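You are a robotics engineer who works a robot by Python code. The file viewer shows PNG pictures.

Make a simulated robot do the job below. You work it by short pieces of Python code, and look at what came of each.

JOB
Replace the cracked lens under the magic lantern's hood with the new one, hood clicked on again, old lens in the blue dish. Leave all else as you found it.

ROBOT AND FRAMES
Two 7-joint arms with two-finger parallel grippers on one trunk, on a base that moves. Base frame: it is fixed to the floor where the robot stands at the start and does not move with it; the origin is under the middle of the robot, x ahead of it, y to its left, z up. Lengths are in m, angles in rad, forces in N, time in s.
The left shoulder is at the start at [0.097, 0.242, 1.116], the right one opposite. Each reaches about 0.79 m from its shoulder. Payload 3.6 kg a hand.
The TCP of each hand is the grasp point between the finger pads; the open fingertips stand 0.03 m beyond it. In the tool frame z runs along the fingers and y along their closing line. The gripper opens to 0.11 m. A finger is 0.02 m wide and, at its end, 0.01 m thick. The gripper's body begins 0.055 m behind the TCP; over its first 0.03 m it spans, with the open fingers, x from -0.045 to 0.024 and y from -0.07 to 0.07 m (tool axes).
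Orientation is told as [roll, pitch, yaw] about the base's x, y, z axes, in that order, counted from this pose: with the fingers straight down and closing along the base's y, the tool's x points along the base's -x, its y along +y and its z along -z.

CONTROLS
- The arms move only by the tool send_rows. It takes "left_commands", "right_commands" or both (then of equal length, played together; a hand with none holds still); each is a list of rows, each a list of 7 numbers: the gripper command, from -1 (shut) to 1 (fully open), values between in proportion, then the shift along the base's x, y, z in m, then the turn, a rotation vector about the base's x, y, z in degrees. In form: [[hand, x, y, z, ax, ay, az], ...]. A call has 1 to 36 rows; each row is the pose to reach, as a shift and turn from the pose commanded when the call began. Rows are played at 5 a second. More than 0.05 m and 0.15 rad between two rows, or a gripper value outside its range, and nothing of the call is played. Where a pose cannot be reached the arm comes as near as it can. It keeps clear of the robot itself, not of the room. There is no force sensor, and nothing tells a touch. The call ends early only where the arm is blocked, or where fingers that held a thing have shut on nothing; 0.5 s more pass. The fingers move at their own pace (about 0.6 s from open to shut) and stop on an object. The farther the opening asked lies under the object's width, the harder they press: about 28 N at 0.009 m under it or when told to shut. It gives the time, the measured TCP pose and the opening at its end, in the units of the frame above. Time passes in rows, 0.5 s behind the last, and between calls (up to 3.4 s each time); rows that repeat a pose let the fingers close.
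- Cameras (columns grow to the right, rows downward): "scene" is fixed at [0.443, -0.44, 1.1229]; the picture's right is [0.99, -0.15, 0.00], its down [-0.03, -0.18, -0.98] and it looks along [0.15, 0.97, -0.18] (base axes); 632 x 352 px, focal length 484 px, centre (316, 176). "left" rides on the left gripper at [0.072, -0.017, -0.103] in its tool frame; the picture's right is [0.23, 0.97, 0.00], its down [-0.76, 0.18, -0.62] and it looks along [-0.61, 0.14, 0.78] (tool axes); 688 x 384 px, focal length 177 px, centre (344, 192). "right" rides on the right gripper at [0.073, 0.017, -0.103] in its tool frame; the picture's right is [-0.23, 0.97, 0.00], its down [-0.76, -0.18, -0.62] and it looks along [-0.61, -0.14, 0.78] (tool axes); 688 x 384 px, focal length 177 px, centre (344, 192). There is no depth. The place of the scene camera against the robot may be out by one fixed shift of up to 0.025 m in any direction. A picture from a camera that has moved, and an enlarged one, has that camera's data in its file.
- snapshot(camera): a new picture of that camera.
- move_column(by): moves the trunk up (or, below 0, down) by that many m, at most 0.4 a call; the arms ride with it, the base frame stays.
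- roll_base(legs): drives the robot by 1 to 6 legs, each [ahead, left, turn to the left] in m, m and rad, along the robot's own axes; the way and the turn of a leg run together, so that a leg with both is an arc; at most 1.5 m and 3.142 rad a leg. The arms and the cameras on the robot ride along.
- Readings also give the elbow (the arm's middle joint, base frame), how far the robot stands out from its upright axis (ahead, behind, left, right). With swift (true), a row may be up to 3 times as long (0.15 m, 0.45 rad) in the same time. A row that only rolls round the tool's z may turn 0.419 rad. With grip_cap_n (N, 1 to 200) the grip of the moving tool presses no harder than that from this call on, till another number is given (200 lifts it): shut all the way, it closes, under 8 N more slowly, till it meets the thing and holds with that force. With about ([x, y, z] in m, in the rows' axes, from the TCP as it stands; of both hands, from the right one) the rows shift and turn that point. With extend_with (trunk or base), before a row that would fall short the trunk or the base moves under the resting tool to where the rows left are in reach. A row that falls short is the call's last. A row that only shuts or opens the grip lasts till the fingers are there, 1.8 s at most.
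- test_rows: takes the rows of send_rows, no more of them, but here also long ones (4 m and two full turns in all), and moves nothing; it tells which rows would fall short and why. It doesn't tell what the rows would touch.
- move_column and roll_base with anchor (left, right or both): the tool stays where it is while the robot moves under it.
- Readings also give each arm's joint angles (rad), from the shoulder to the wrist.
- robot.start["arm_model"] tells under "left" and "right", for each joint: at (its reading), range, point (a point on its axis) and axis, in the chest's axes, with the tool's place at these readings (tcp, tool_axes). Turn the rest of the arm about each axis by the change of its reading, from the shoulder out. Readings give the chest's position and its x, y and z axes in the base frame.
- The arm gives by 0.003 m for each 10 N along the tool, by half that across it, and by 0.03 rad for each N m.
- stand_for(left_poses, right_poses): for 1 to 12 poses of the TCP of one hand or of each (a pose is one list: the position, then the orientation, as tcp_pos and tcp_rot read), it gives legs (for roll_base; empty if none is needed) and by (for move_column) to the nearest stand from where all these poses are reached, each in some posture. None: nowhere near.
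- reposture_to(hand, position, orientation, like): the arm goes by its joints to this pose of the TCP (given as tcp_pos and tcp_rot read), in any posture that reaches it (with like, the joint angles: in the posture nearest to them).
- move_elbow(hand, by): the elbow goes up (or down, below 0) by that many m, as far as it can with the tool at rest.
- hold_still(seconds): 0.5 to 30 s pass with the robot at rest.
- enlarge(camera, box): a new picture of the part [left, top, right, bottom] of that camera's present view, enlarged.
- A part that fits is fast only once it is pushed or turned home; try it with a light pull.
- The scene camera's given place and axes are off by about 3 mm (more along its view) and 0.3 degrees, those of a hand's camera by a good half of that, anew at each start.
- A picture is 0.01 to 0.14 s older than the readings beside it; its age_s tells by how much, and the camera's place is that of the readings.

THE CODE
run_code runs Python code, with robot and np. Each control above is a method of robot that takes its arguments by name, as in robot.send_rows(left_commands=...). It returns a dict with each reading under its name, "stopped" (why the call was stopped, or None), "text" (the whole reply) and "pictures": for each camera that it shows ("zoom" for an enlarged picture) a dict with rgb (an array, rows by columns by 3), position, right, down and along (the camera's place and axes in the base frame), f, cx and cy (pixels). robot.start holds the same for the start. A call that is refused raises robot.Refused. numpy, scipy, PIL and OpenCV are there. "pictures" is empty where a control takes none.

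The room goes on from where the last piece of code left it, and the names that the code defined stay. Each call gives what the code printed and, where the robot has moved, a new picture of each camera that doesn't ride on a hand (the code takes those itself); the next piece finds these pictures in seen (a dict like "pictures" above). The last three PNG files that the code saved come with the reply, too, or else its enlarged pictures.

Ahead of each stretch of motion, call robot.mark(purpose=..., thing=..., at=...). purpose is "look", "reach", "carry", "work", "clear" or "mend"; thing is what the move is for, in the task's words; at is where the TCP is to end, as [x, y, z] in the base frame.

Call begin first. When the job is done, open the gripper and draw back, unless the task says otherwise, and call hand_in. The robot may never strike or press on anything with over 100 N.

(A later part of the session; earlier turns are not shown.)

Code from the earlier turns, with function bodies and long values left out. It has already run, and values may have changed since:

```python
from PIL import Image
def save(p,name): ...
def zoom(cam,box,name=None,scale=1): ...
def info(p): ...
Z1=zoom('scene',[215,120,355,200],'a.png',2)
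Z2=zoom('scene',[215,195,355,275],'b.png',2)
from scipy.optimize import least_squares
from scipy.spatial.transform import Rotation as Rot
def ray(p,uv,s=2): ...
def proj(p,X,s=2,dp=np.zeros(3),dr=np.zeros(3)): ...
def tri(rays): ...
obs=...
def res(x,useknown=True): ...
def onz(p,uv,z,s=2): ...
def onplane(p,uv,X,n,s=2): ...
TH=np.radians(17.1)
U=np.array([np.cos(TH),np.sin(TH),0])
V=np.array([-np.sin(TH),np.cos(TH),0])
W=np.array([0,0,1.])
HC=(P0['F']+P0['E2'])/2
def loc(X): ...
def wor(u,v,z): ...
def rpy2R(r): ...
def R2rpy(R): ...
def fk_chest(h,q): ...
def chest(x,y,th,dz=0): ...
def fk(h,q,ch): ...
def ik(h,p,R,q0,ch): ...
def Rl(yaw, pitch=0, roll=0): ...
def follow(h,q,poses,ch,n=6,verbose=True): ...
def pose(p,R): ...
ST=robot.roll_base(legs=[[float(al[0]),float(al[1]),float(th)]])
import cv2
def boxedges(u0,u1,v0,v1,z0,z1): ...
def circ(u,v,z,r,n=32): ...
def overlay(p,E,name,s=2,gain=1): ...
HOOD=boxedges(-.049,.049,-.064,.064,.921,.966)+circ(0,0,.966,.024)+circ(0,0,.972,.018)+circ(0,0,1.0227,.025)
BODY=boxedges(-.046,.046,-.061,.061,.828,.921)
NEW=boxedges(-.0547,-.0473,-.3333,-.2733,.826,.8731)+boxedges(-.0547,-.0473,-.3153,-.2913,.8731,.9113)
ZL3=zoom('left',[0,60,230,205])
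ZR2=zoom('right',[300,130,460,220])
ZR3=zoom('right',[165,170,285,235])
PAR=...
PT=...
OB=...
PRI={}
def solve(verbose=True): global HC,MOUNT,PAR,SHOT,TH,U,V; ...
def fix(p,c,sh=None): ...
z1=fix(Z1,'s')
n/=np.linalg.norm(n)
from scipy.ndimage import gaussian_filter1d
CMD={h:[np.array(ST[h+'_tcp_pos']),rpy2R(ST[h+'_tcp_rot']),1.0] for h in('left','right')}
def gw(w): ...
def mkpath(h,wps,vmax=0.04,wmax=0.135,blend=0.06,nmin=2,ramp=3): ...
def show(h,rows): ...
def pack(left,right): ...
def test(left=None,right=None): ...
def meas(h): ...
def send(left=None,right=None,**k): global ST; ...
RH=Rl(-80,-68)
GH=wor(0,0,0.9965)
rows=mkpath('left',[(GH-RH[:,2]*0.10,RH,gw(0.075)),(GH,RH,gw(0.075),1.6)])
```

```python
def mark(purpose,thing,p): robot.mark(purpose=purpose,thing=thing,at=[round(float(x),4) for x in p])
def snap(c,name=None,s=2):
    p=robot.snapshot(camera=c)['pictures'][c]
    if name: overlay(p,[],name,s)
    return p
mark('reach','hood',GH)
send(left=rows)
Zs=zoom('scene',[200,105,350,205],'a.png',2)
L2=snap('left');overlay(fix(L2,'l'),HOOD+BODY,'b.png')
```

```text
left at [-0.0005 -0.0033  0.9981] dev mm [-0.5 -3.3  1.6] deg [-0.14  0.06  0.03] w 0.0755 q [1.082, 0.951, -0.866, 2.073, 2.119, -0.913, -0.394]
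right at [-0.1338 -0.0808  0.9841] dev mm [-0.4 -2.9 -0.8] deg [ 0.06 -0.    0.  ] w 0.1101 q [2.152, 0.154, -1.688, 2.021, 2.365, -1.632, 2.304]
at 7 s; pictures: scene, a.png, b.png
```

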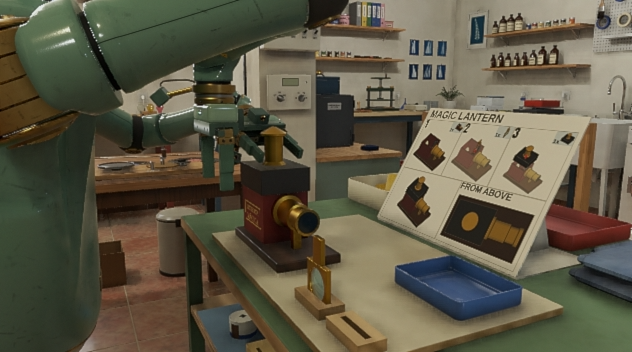

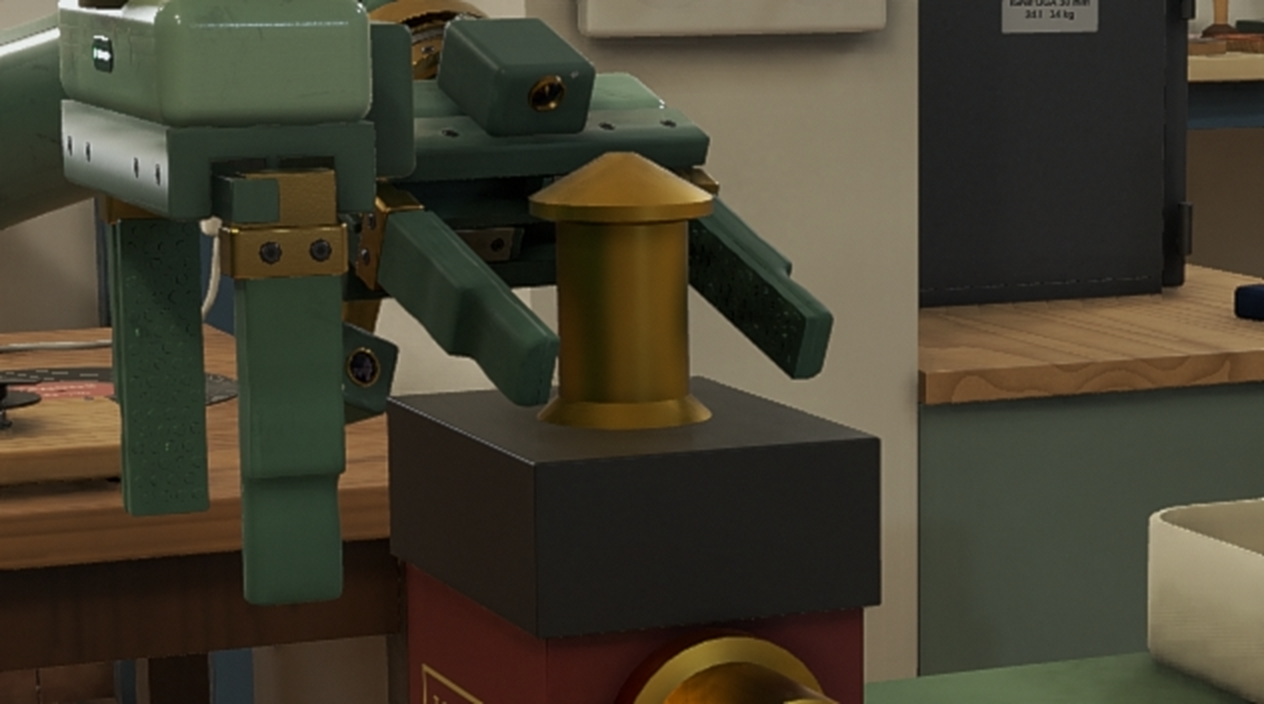

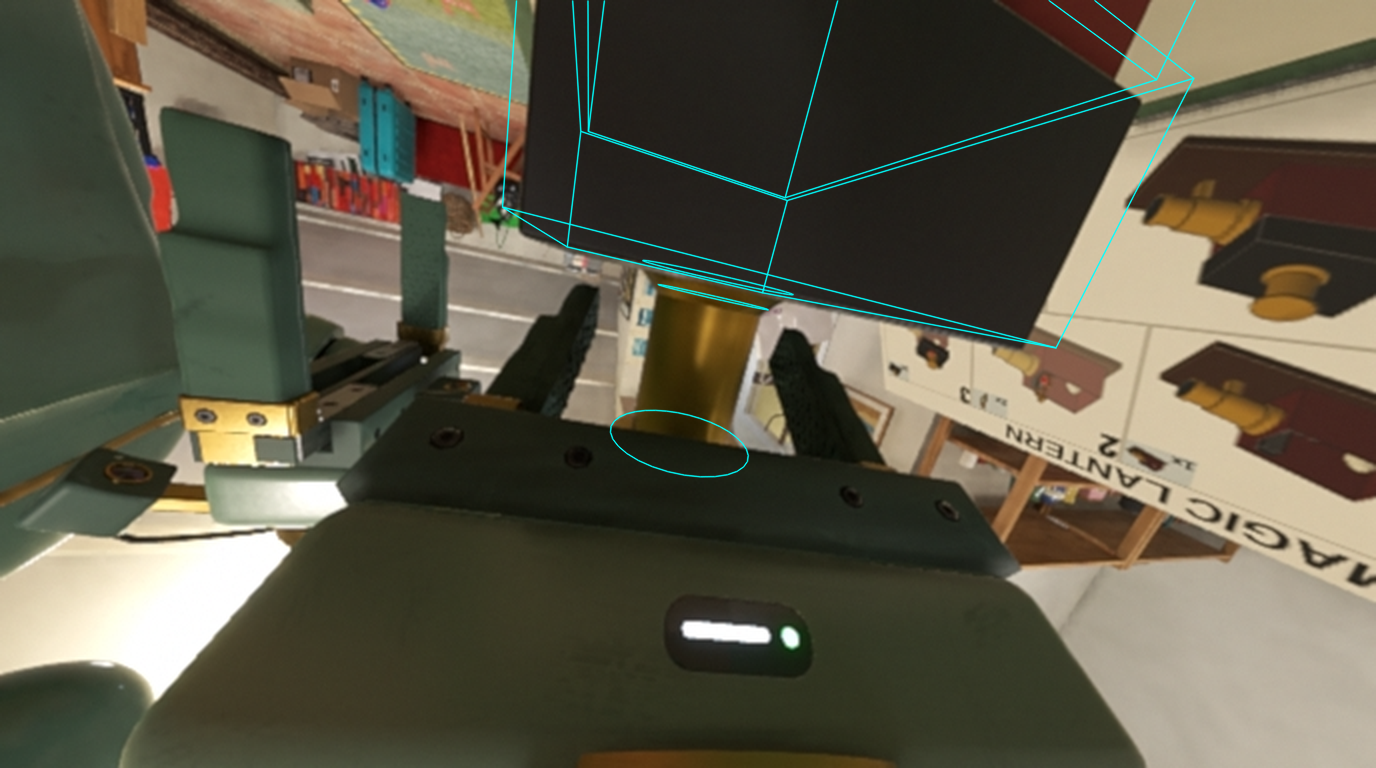

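```python
print(ST['text'])
ZR4=zoom('right',[300,130,460,220]);overlay(ZR4,[],'a.png')
ZR5=zoom('right',[165,170,285,235]);overlay(ZR5,[],'b.png')
ZL4=zoom('left',[245,35,585,225]);overlay(ZL4,[],'c.png',gain=1.5)
```

```text
clock: 7.4
left_tcp_pos: [0.4935, 0.4925, 0.9981]
left_tcp_rot: [-0.004, -1.189, -1.095]
left_gripper_width: 0.0755
left_joint angles: [1.082, 0.951, -0.866, 2.073, 2.119, -0.913, -0.394]
left_elbow: [0.1711, 0.7984, 1.0046]
right_tcp_pos: [0.3887, 0.3794, 0.9841]
right_tcp_rot: [-0.001, -0.002, 0.291]
right_gripper_width: 0.1101
right_joint angles: [2.152, 0.154, -1.688, 2.021, 2.365, -1.632, 2.304]
right_elbow: [0.5084, 0.1234, 1.226]
left joints allow a turn about the tool's z of: [2.967, -4.189]
trunk travel left (down, up): [-0.233, 0.53]
robot x, y, heading: [0.0632, 0.2587, 0.288]
stands out: [0.533, 0.325, 0.559, 0.324]
chest position: [0.1341, 0.2821, 1.122]
chest axes: [[0.9357, 0.281, -0.2135], [-0.2877, 0.9577, -0.0002], [0.2044, 0.0616, 0.977]]
at 7 s; pictures: a.png, b.png, c.png
```

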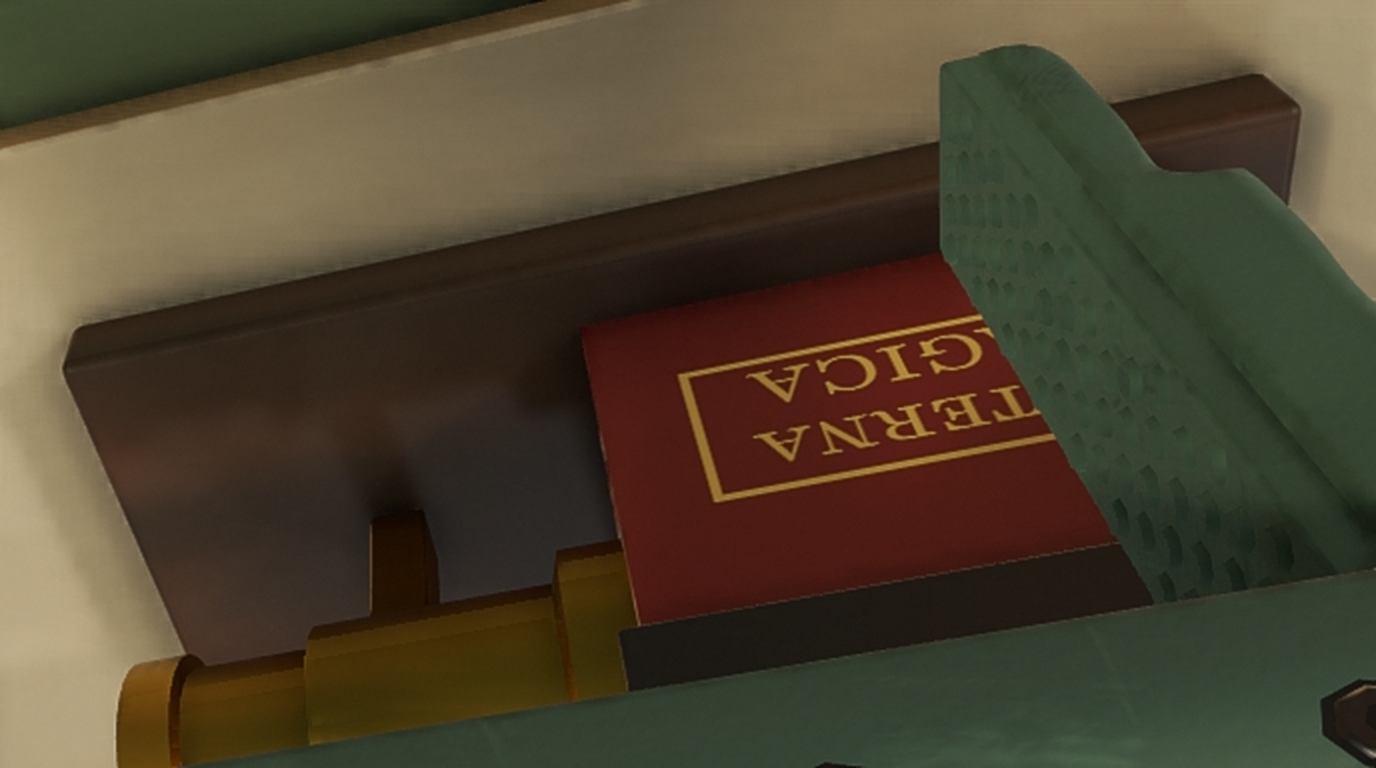

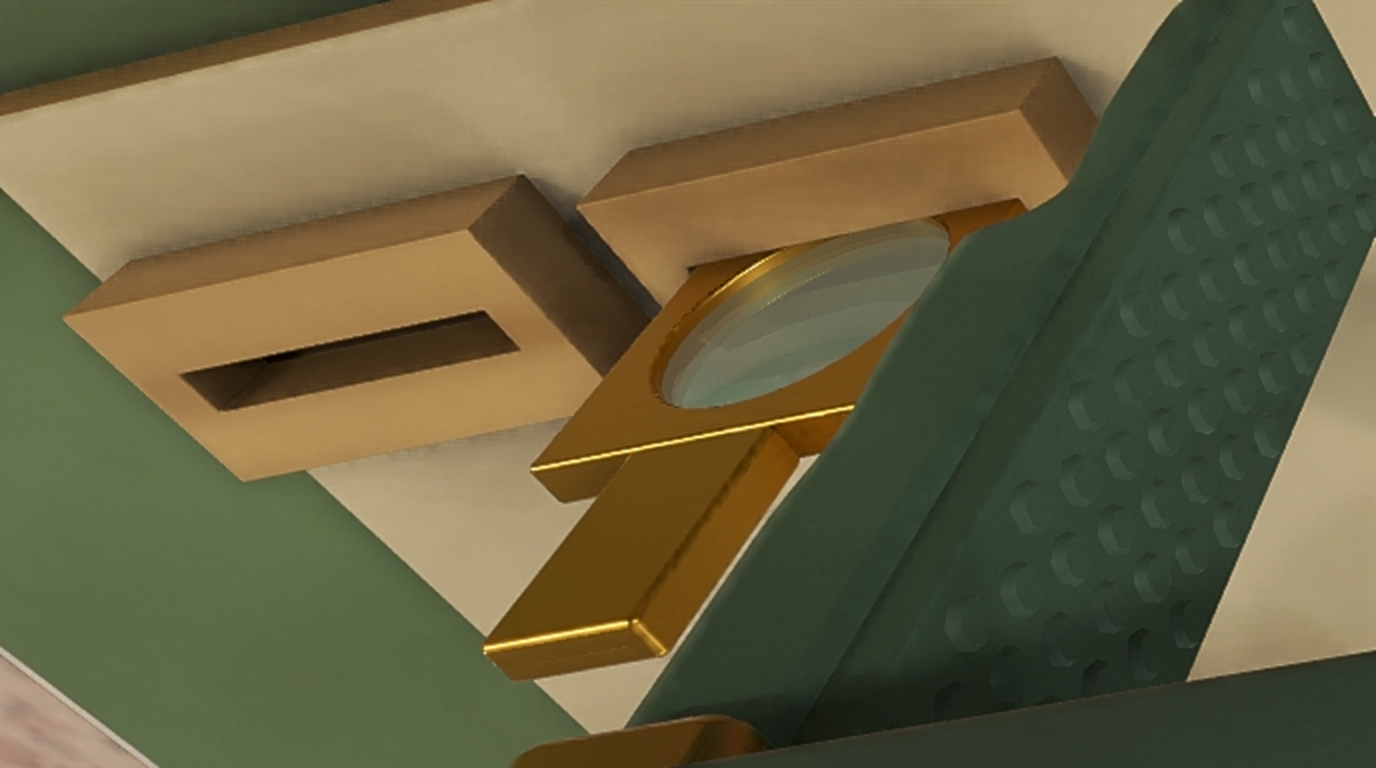

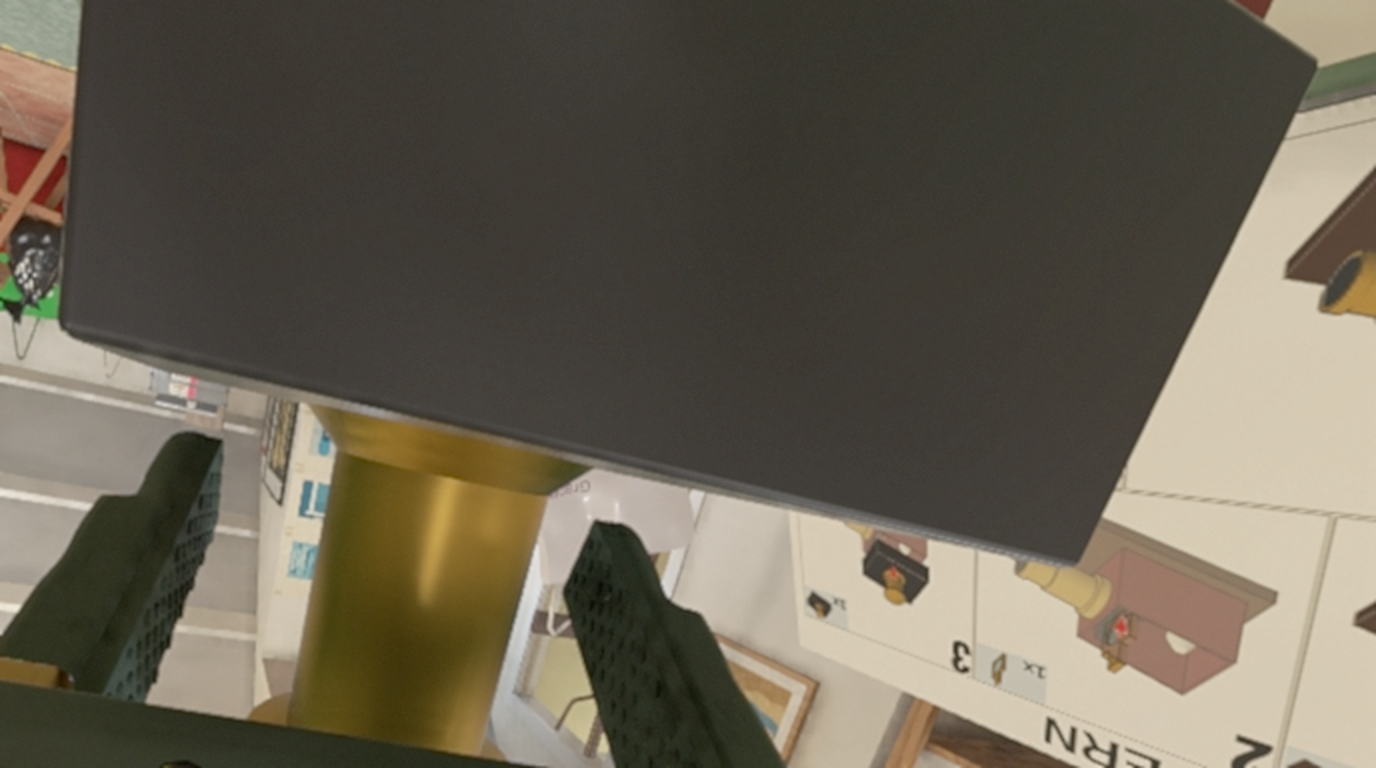

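```python
OB+=[(k,'l','l2',ZL4,uv) for k,uv in [('F',(57,331)),('D3',(1080,567)),('E4',(1321,58))]]
OB+=[(k,'r','r2',ZR4,uv) for k,uv in [('A',(583,325)),('E',(619,631)),('C',(683,376)),('G',(718,498))]]
OB+=[(k,'r','r2',ZR5,uv) for k,uv in [('J',(635,622)),('K',(485,652)),('L',(664,655)),('M',(515,681)),('T',(532,469)),('N',(1018,110)),('O',(577,205)),('P',(469,228)),('Q',(63,318)),('R',(245,481))]]
import inspect
SP=0.0012
def solve(verbose=True):
    global PAR,HC,TH,U,V,MOUNT,SHOT
    names=list(PAR);shots=sorted({o[2] for o in OB if o[1]!='s'})
    code={k:compile(v,'','eval') for k,v in PT.items()}
    def unpack(x):
        P=dict(zip(names,x));i=len(names)
        M={c:x[i+6*j:i+6*j+6] for j,c in enumerate('slr')};i+=18
        S={s:x[i+6*j:i+6*j+6] for j,s in enumerate(shots)}
        return P,M,S
    def f(x):
        P,M,S=unpack(x);c_,s_=np.cos(P['th']),np.sin(P['th']);r=[]
        for k,c,sh,p,uv in OB:
            u,v,z=eval(code[k],{},P);X=np.array([P['hx']+c_*u-s_*v,P['hy']+s_*u+c_*v,z])
            if c=='s': dp,dr=M[c][:3],M[c][3:]
            else:
                B=np.stack([p['right'],p['down'],p['along']],1)
                dp=B@M[c][:3]+S[sh][:3];dr=B@M[c][3:]+S[sh][3:]
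            d=X-p['position']-dp;d=d-np.cross(dr,d);zz=d@p['along'];sg=np.hypot(1.7,0.0002*2*p['f']/zz)
            r+=[((d@p['right']/zz*p['f']+p['cx'])*2-uv[0])/sg,((d@p['down']/zz*p['f']+p['cy'])*2-uv[1])/sg]
        r+=list(M['s'][:3]/.015)+list(M['s'][3:]/.004)
        for c in'lr': r+=list(M[c][:3]/.0015)+list(M[c][3:]/.003)
        for s in shots: r+=list(S[s][:3]/SP)+list(S[s][3:]/.002)
        for k,(m,sg) in PRI.items(): r.append((P[k]-m)/sg)
        return np.array(r)
    s=least_squares(f,np.concatenate([list(PAR.values()),np.zeros(18+6*len(shots))]),x_scale=1e-3,loss='soft_l1')
    PAR,MOUNT,SHOT=unpack(s.x)
    HC=np.array([PAR['hx'],PAR['hy'],0]);TH=PAR['th'];U=np.array([np.cos(TH),np.sin(TH),0]);V=np.array([-np.sin(TH),np.cos(TH),0])
    sd=np.sqrt(np.diag(np.linalg.pinv(s.jac.T@s.jac)))
    if verbose:
        print('cost',s.cost,len(OB));print(', '.join(f'{k}={PAR[k]:.4f}±{sd[i]*1000:.1f}' for i,k in enumerate(names)));print(MOUNT);print(SHOT)
        e=s.fun[:2*len(OB)].reshape(-1,2)
        print([(o[0],o[2],np.round(x,1)) for o,x in zip(OB,e) if np.abs(x).max()>2])
solve()
p,R=meas('left');l=fix(ZL4,'l')
def tool(X): return R.T@(X-p)
ds=[ray(l,uv)[1] for uv in [(335,455),(545,497),(289,722),(481,755)]]
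az=[np.arctan2(d[1],d[0]) for d in ds];print(az)
a=np.mean(az);dist=0.018/np.sin(abs(az[0]+az[2]-az[1]-az[3])/4)
X=l['position']+dist*np.array([np.cos(a),np.sin(a),0]);X[2]=p[2];print('chimney in tool',tool(X))
for uv in[(221,441),(596,521),(564,591)]: print(tool(onplane(l,uv,p+R[:,2]*0.03,R[:,2])))
print('tcp by fit',loc(p+SHOT['l2'][:3]))
```

```text
cost 27.930445192711023 88
hx=0.4916±1.3, hy=0.4953±1.3, th=0.2963±2.2, hu=0.0483±0.3, hv=0.0636±0.3, hz0=0.9222±1.4, hz1=0.9675±1.3, bu=0.0453±0.3, bv=0.0601±0.4, bz=0.8297±1.5, lv=0.0441±0.2, lz0=0.8544±1.5, lz1=0.8923±1.4, nu=-0.0498±0.5, nv=-0.3012±1.4, nt=0.0032±0.1, nw=0.0297±0.3, tw=0.0114±0.1, nz1=0.8737±1.5, nz2=0.9120±1.4, ku=-0.0498±0.6, kv=-0.3012±1.4, kv2=-0.4014±1.9, ka=0.0198±0.2, kb=0.0399±0.2, kz=0.8269±1.6
{'s': array([-0.0125,  0.004 , -0.0104,  0.0022, -0.001 , -0.0008]), 'l': array([-0.0015, -0.0009, -0.0002,  0.0011,  0.0009,  0.0014]), 'r': array([ 0.0003,  0.0017, -0.0013,  0.0006, -0.0001,  0.0028])}
{'l0': array([ 0.    , -0.0009, -0.0001, -0.0013,  0.0001,  0.0004]), 'l1': array([ 0.0002,  0.0004, -0.0003,  0.0013,  0.0006,  0.0007]), 'l2': array([-0.0005,  0.0002, -0.0006,  0.0009, -0.0012, -0.0001]), 'r0': array([ 0.0001,  0.0003,  0.0001,  0.0006,  0.0009, -0.0005]), 'r1': array([-0.0004, -0.0001,  0.0007,  0.0001, -0.0001, -0.0004]), 'r2': array([ 0.0006, -0.0001,  0.0002,  0.    , -0.0007,  0.0001])}
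[('A2', 'l1', array([-2.4,  0.3]))]
[np.float64(-1.0885143391119474), np.float64(-0.7981064774022442), np.float64(-1.0832112273498118), np.float64(-0.7905661786379385)]
chimney in tool [ 0.0003  0.0006 -0.0008]
[ 0.0086 -0.0397  0.03  ]
[0.0086 0.0391 0.03  ]
[-0.0099  0.0391  0.03  ]
tcp by fit [ 0.0006 -0.003   0.9975]
at 7 s; pictures: none, as the robot has not moved
```

```python
DEV={'left':[],'right':[]}
def logdev():
    for h in DEV:
        p,R=meas(h);DEV[h].append(np.concatenate([p-CMD[h][0],Rot.from_matrix(R@CMD[h][1].T).as_rotvec()]))
logdev()
BOXH=[215,150,365,278]
REF0=zoom('scene',BOXH)
mark('reach','hood',CMD['left'][0])
send(left=[[-1,0,0,0,0,0,0]]);logdev()
HOME_L=[CMD['left'][0].copy(),CMD['left'][1].copy()];HOME_Lm=meas('left')
REF1=zoom('scene',BOXH);LREF=snap('left');LREFZ=zoom('left',[245,0,605,200])
mark('work','hood',CMD['left'][0]+[0,0,0.012])
send(left=[[-1,0,0,z,0,0,0] for z in(0.002,0.005,0.009,0.012)])
Zs=zoom('scene',BOXH);Lz=zoom('left',[245,0,605,200])
def pair(ps,name,s=1,gain=1,ax=0):
    im=np.concatenate([p['rgb'] for p in ps],ax);overlay({'rgb':im},[],name,s,gain)
pair([REF1,Zs],'a.png',2);pair([LREFZ,Lz],'b.png',2,1.4)
```

```text
left at [-0.0003 -0.0011  0.9991] dev mm [-1.8 -1.2  2.6] deg [-0.26  0.08  0.15] w 0.0347 q [1.084, 0.949, -0.866, 2.07, 2.122, -0.915, -0.393]
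right at [-0.1323 -0.0805  0.9842] dev mm [-0.5 -2.6 -0.7] deg [ 0.06 -0.    0.  ] w 0.1101 q [2.152, 0.154, -1.688, 2.021, 2.365, -1.632, 2.304]
left at [-0.001  -0.0013  1.0097] dev mm [-2.5 -1.4  1.2] deg [-0.15  0.12  0.27] w 0.0347 q [1.11, 0.956, -0.86, 2.08, 2.133, -0.927, -0.361]
right at [-0.1321 -0.0808  0.9841] dev mm [-0.2 -2.9 -0.8] deg [ 0.06 -0.    0.  ] w 0.1101 q [2.152, 0.154, -1.688, 2.021, 2.365, -1.632, 2.304]
at 9 s; pictures: scene, a.png, b.png
```

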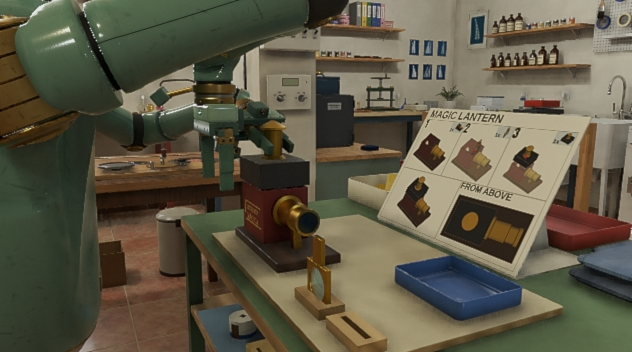

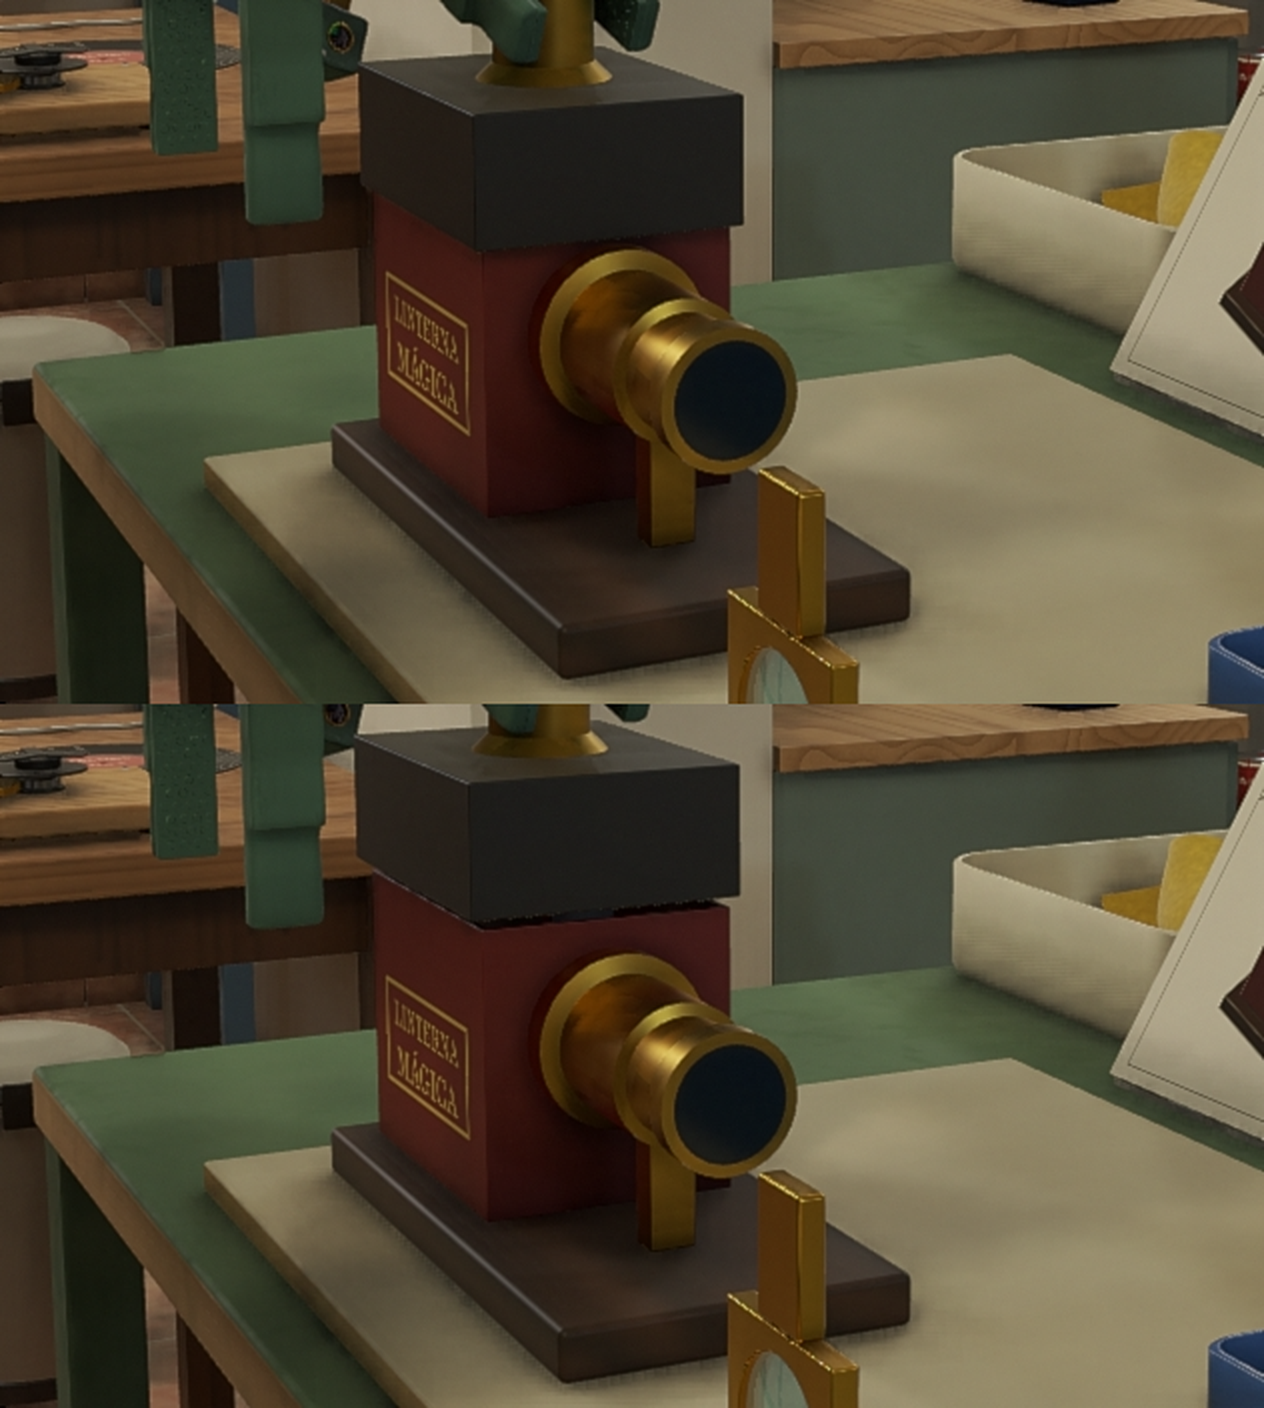

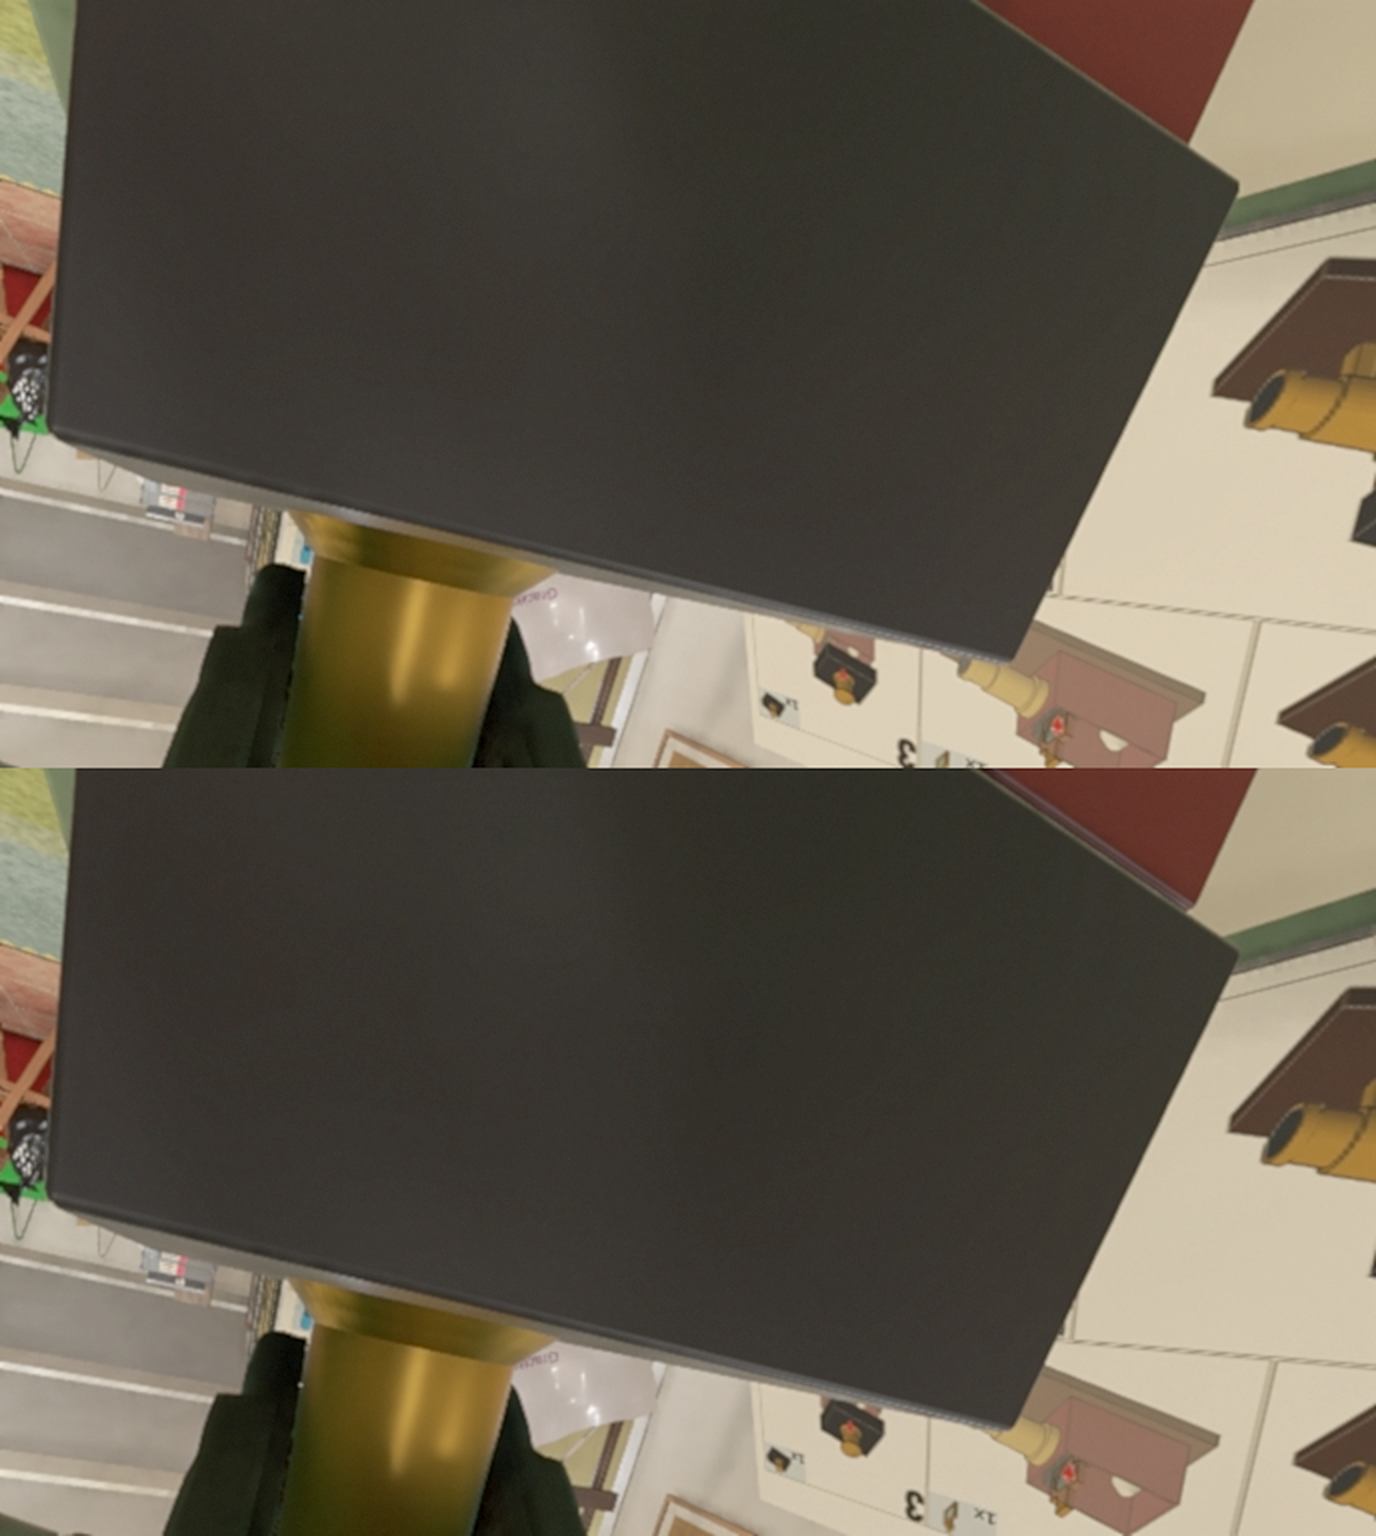

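```python
logdev()
BOXH2=[222,145,328,204]
REF12=zoom('scene',BOXH2);LREF12=Lz;UP12m=meas('left')
p,R=HOME_L
ASIDE=p+V*0.17+U*0.02+W*0.065
rows=mkpath('left',[(p+W*0.068,R,-1,1.8),(ASIDE,R,-1)],ramp=2)
show('left',rows);print(test(left=rows))
mark('carry','hood',ASIDE)
send(left=rows);logdev()
ZO=zoom('scene',[222,150,328,209],'a.png',2)
R3=snap('right','b.png')
```

```text
-1.0 [0.0015 0.0001 1.0139] [0. 0. 0.]
-1.0 [0.0015 0.0001 1.0302] [0. 0. 0.]
-1.0 [0.0018 0.0023 1.0506] [0. 0. 0.]
-1.0 [0.0038 0.0197 1.0621] [0. 0. 0.]
-1.0 [0.0079 0.0547 1.0635] [0. 0. 0.]
-1.0 [0.0124 0.0931 1.0629] [0. 0. 0.]
-1.0 [0.017  0.1316 1.0622] [0. 0. 0.]
-1.0 [0.0204 0.1605 1.0617] [0. 0. 0.]
-1.0 [0.0215 0.1701 1.0615] [0. 0. 0.]
every row is in reach
left at [0.0182 0.1682 1.0641] dev mm [-3.3 -1.9  2.6] deg [-0.15  0.13  0.1 ] w 0.0347 q [1.08, 1.239, -0.641, 1.789, 2.784, -1.37, -0.646]
right at [-0.1322 -0.0807  0.9841] dev mm [-0.3 -2.8 -0.8] deg [ 0.06 -0.    0.  ] w 0.1101 q [2.152, 0.154, -1.688, 2.021, 2.365, -1.632, 2.304]
at 12 s; pictures: scene, a.png, b.png
```

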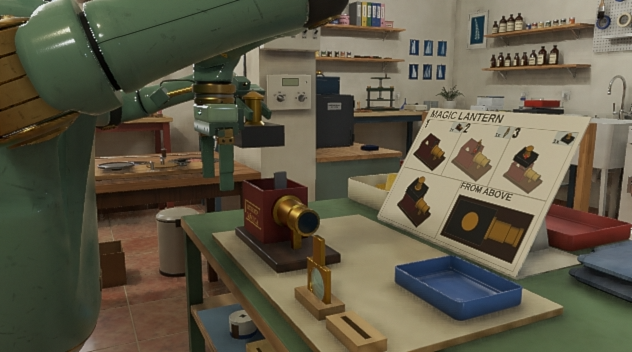

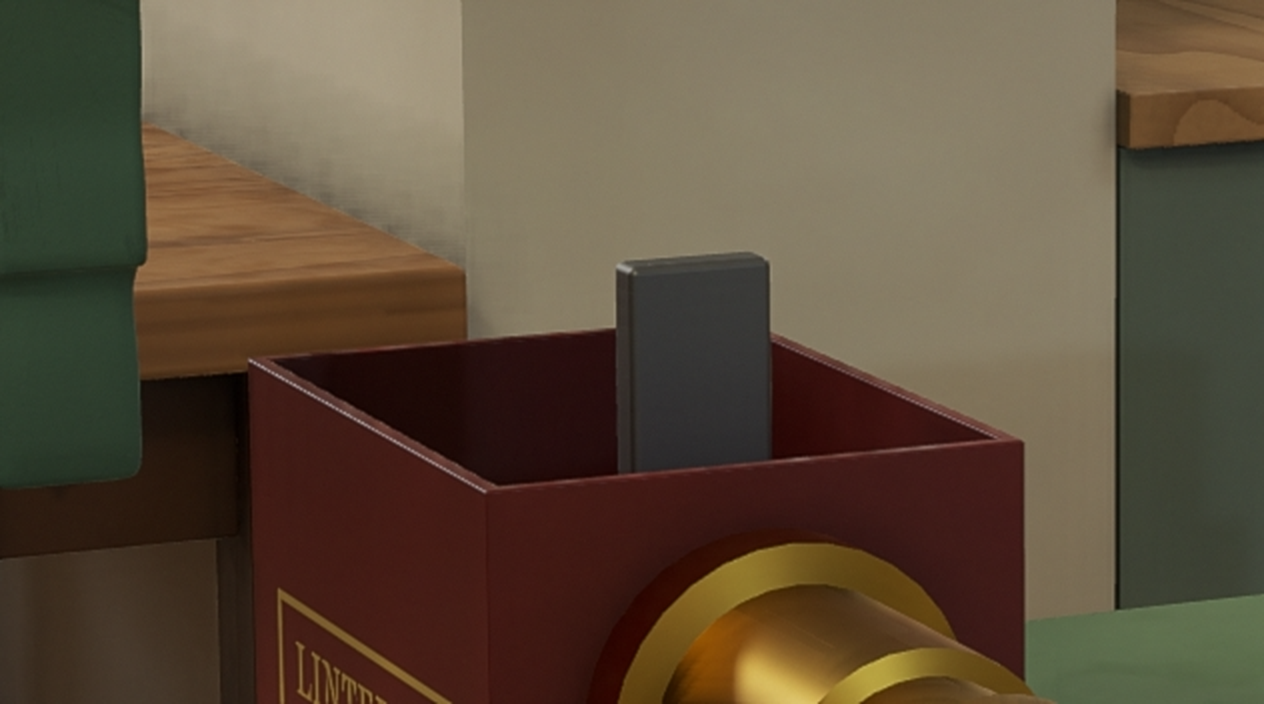

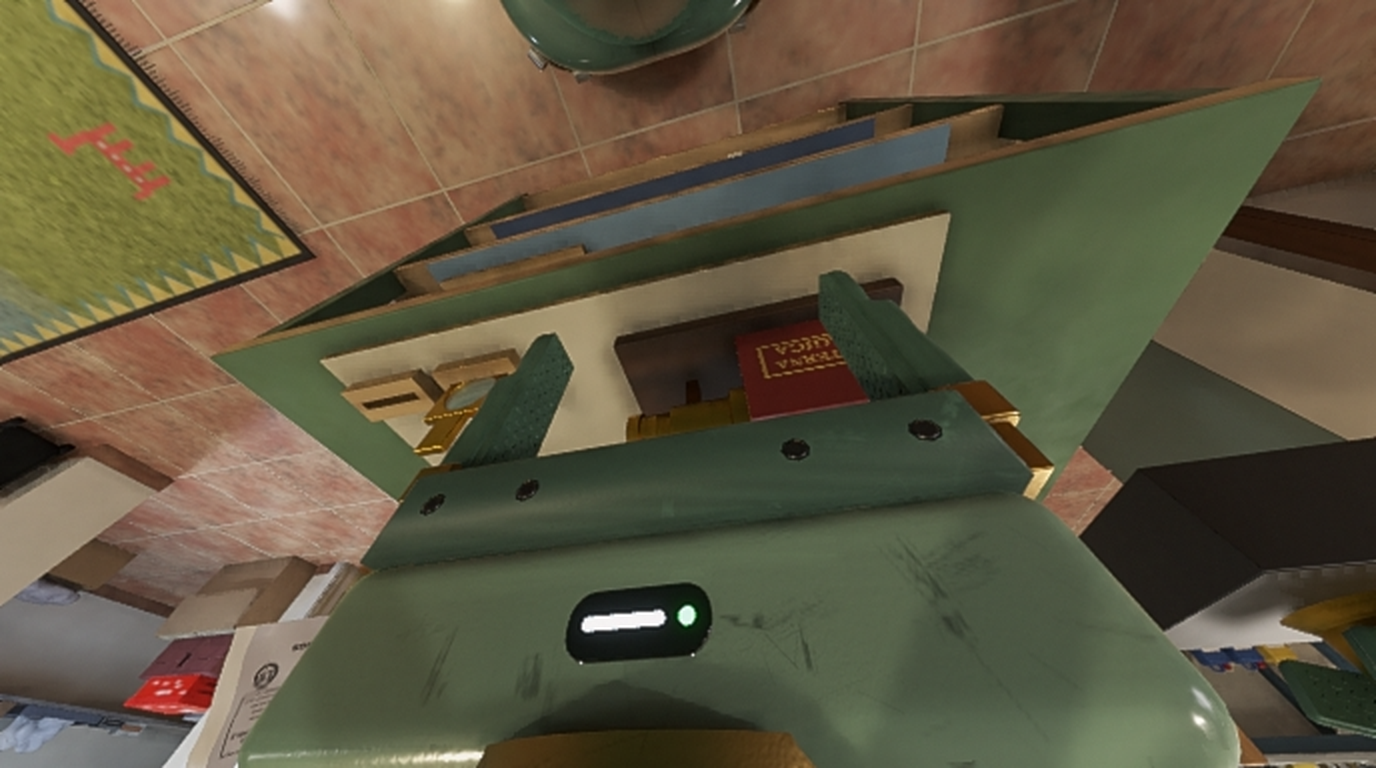

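```python
zo=fix(ZO,'s')
print('rim',loc(onplane(zo,(487,493),wor(-PAR['bu'],-PAR['bv'],0),V)))
print('tab front top centre if u=0',loc(onplane(zo,(701,261),HC,U)))
L3=snap('left','a.png')
ZL5=zoom('left',[300,50,460,150]);overlay(ZL5,[],'b.png',gain=1.3)
```

```text
rim [-0.0448 -0.0601  0.9293]
tab front top centre if u=0 [-0.    -0.036  0.958]
at 12 s; pictures: a.png, b.png
```

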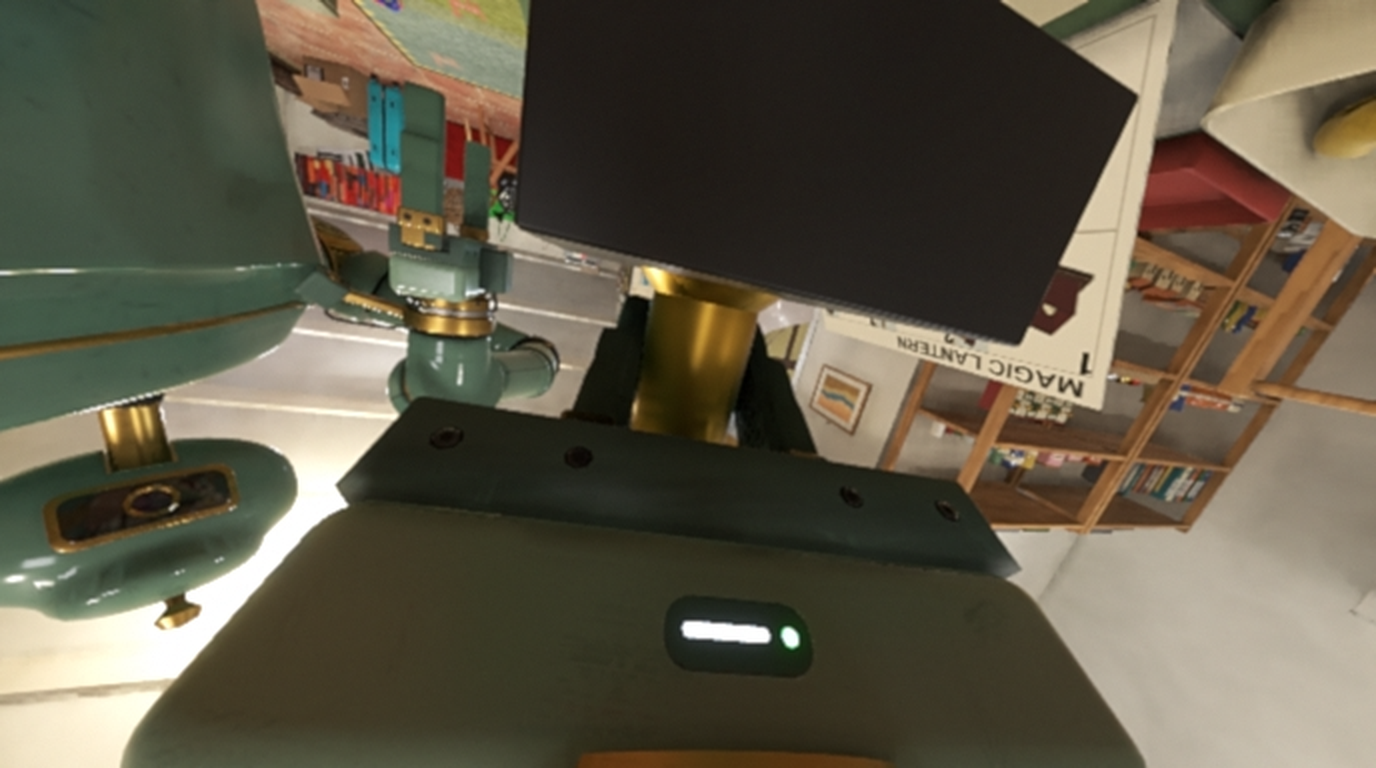

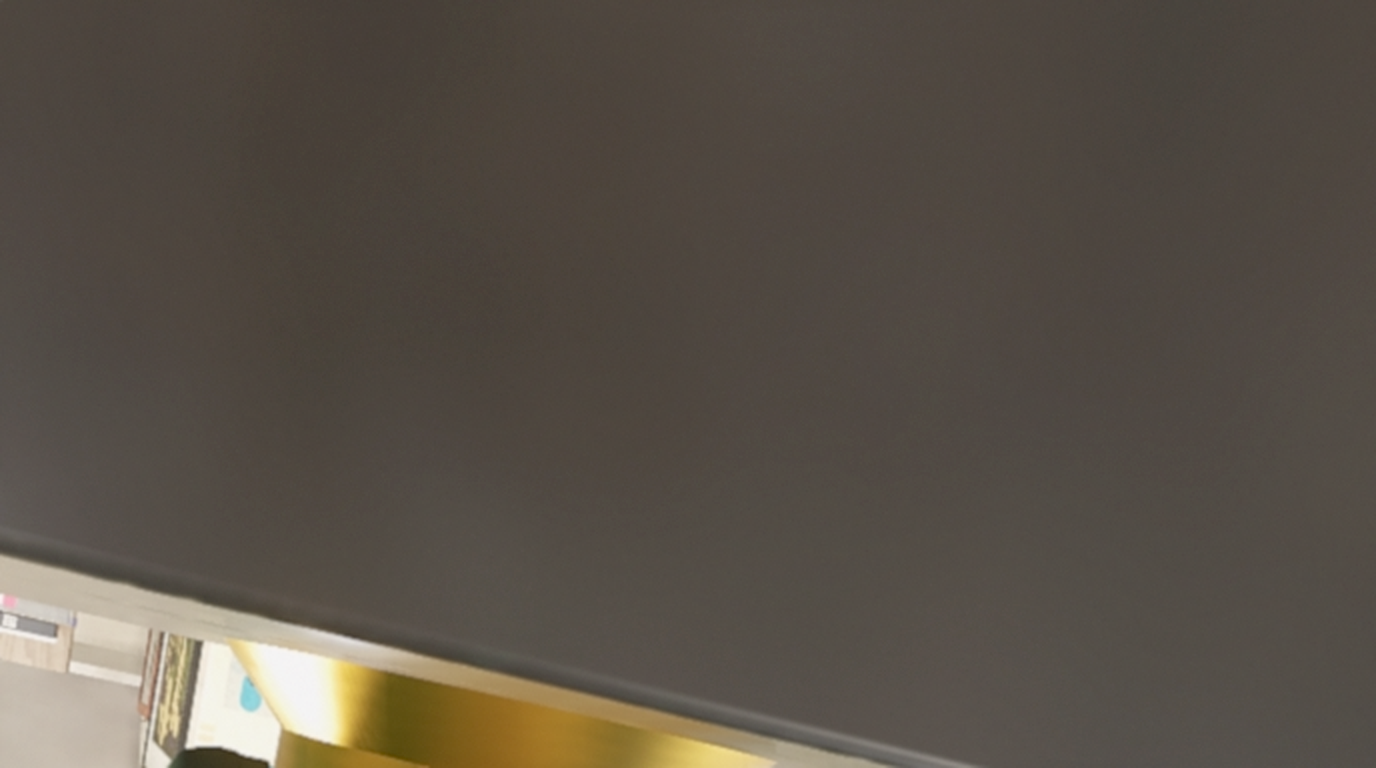

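```python
RG=Rl(0)
off=V*0.0015
rows=mkpath('right',[(wor(-0.035,-0.04,1.008)+off,RG,gw(0.03)),(wor(0,-0.0325,0.997)+off,RG,gw(0.024),1.5)],ramp=2)
show('right',rows);print(test(right=rows))
mark('reach','cracked lens',wor(0,-0.0325,0.961))
DEV['right']=DEV['right'][:1]
send(right=rows);logdev()
R4=snap('right','a.png')
ZR6=zoom('right',[275,85,455,195]);overlay(ZR6,[],'b.png',gain=1.5)
ZO2=zoom('scene',[222,150,328,209],'c.png',2)
```

```text
0.89 [-0.1245 -0.0749  0.9867] [0. 0. 0.]
0.56 [-0.1023 -0.0659  0.9919] [0.  0.  0.1]
0.12 [-0.0729 -0.054   0.9988] [0.  0.1 0.2]
-0.26 [-0.0449 -0.0432  1.0037] [0.1 0.1 0.3]
-0.48 [-0.021  -0.0359  1.0025] [0.1 0.1 0.3]
-0.55 [-0.0051 -0.0321  0.9985] [0.1 0.1 0.3]
-0.56 [ 0.    -0.031  0.997] [0.1 0.1 0.3]
every row is in reach
left at [0.0185 0.1679 1.0637] dev mm [-3.  -2.2  2.2] deg [-0.15  0.13  0.1 ] w 0.0347 q [1.08, 1.239, -0.641, 1.789, 2.782, -1.37, -0.646]
right at [-0.0017 -0.0315  0.9962] dev mm [-1.7 -0.5 -0.8] deg [ 0.11 -0.   -0.25] w 0.0254 q [2.068, -0.016, -1.698, 1.391, 2.438, -1.803, 1.939]
at 14 s; pictures: scene, a.png, b.png, c.png
```

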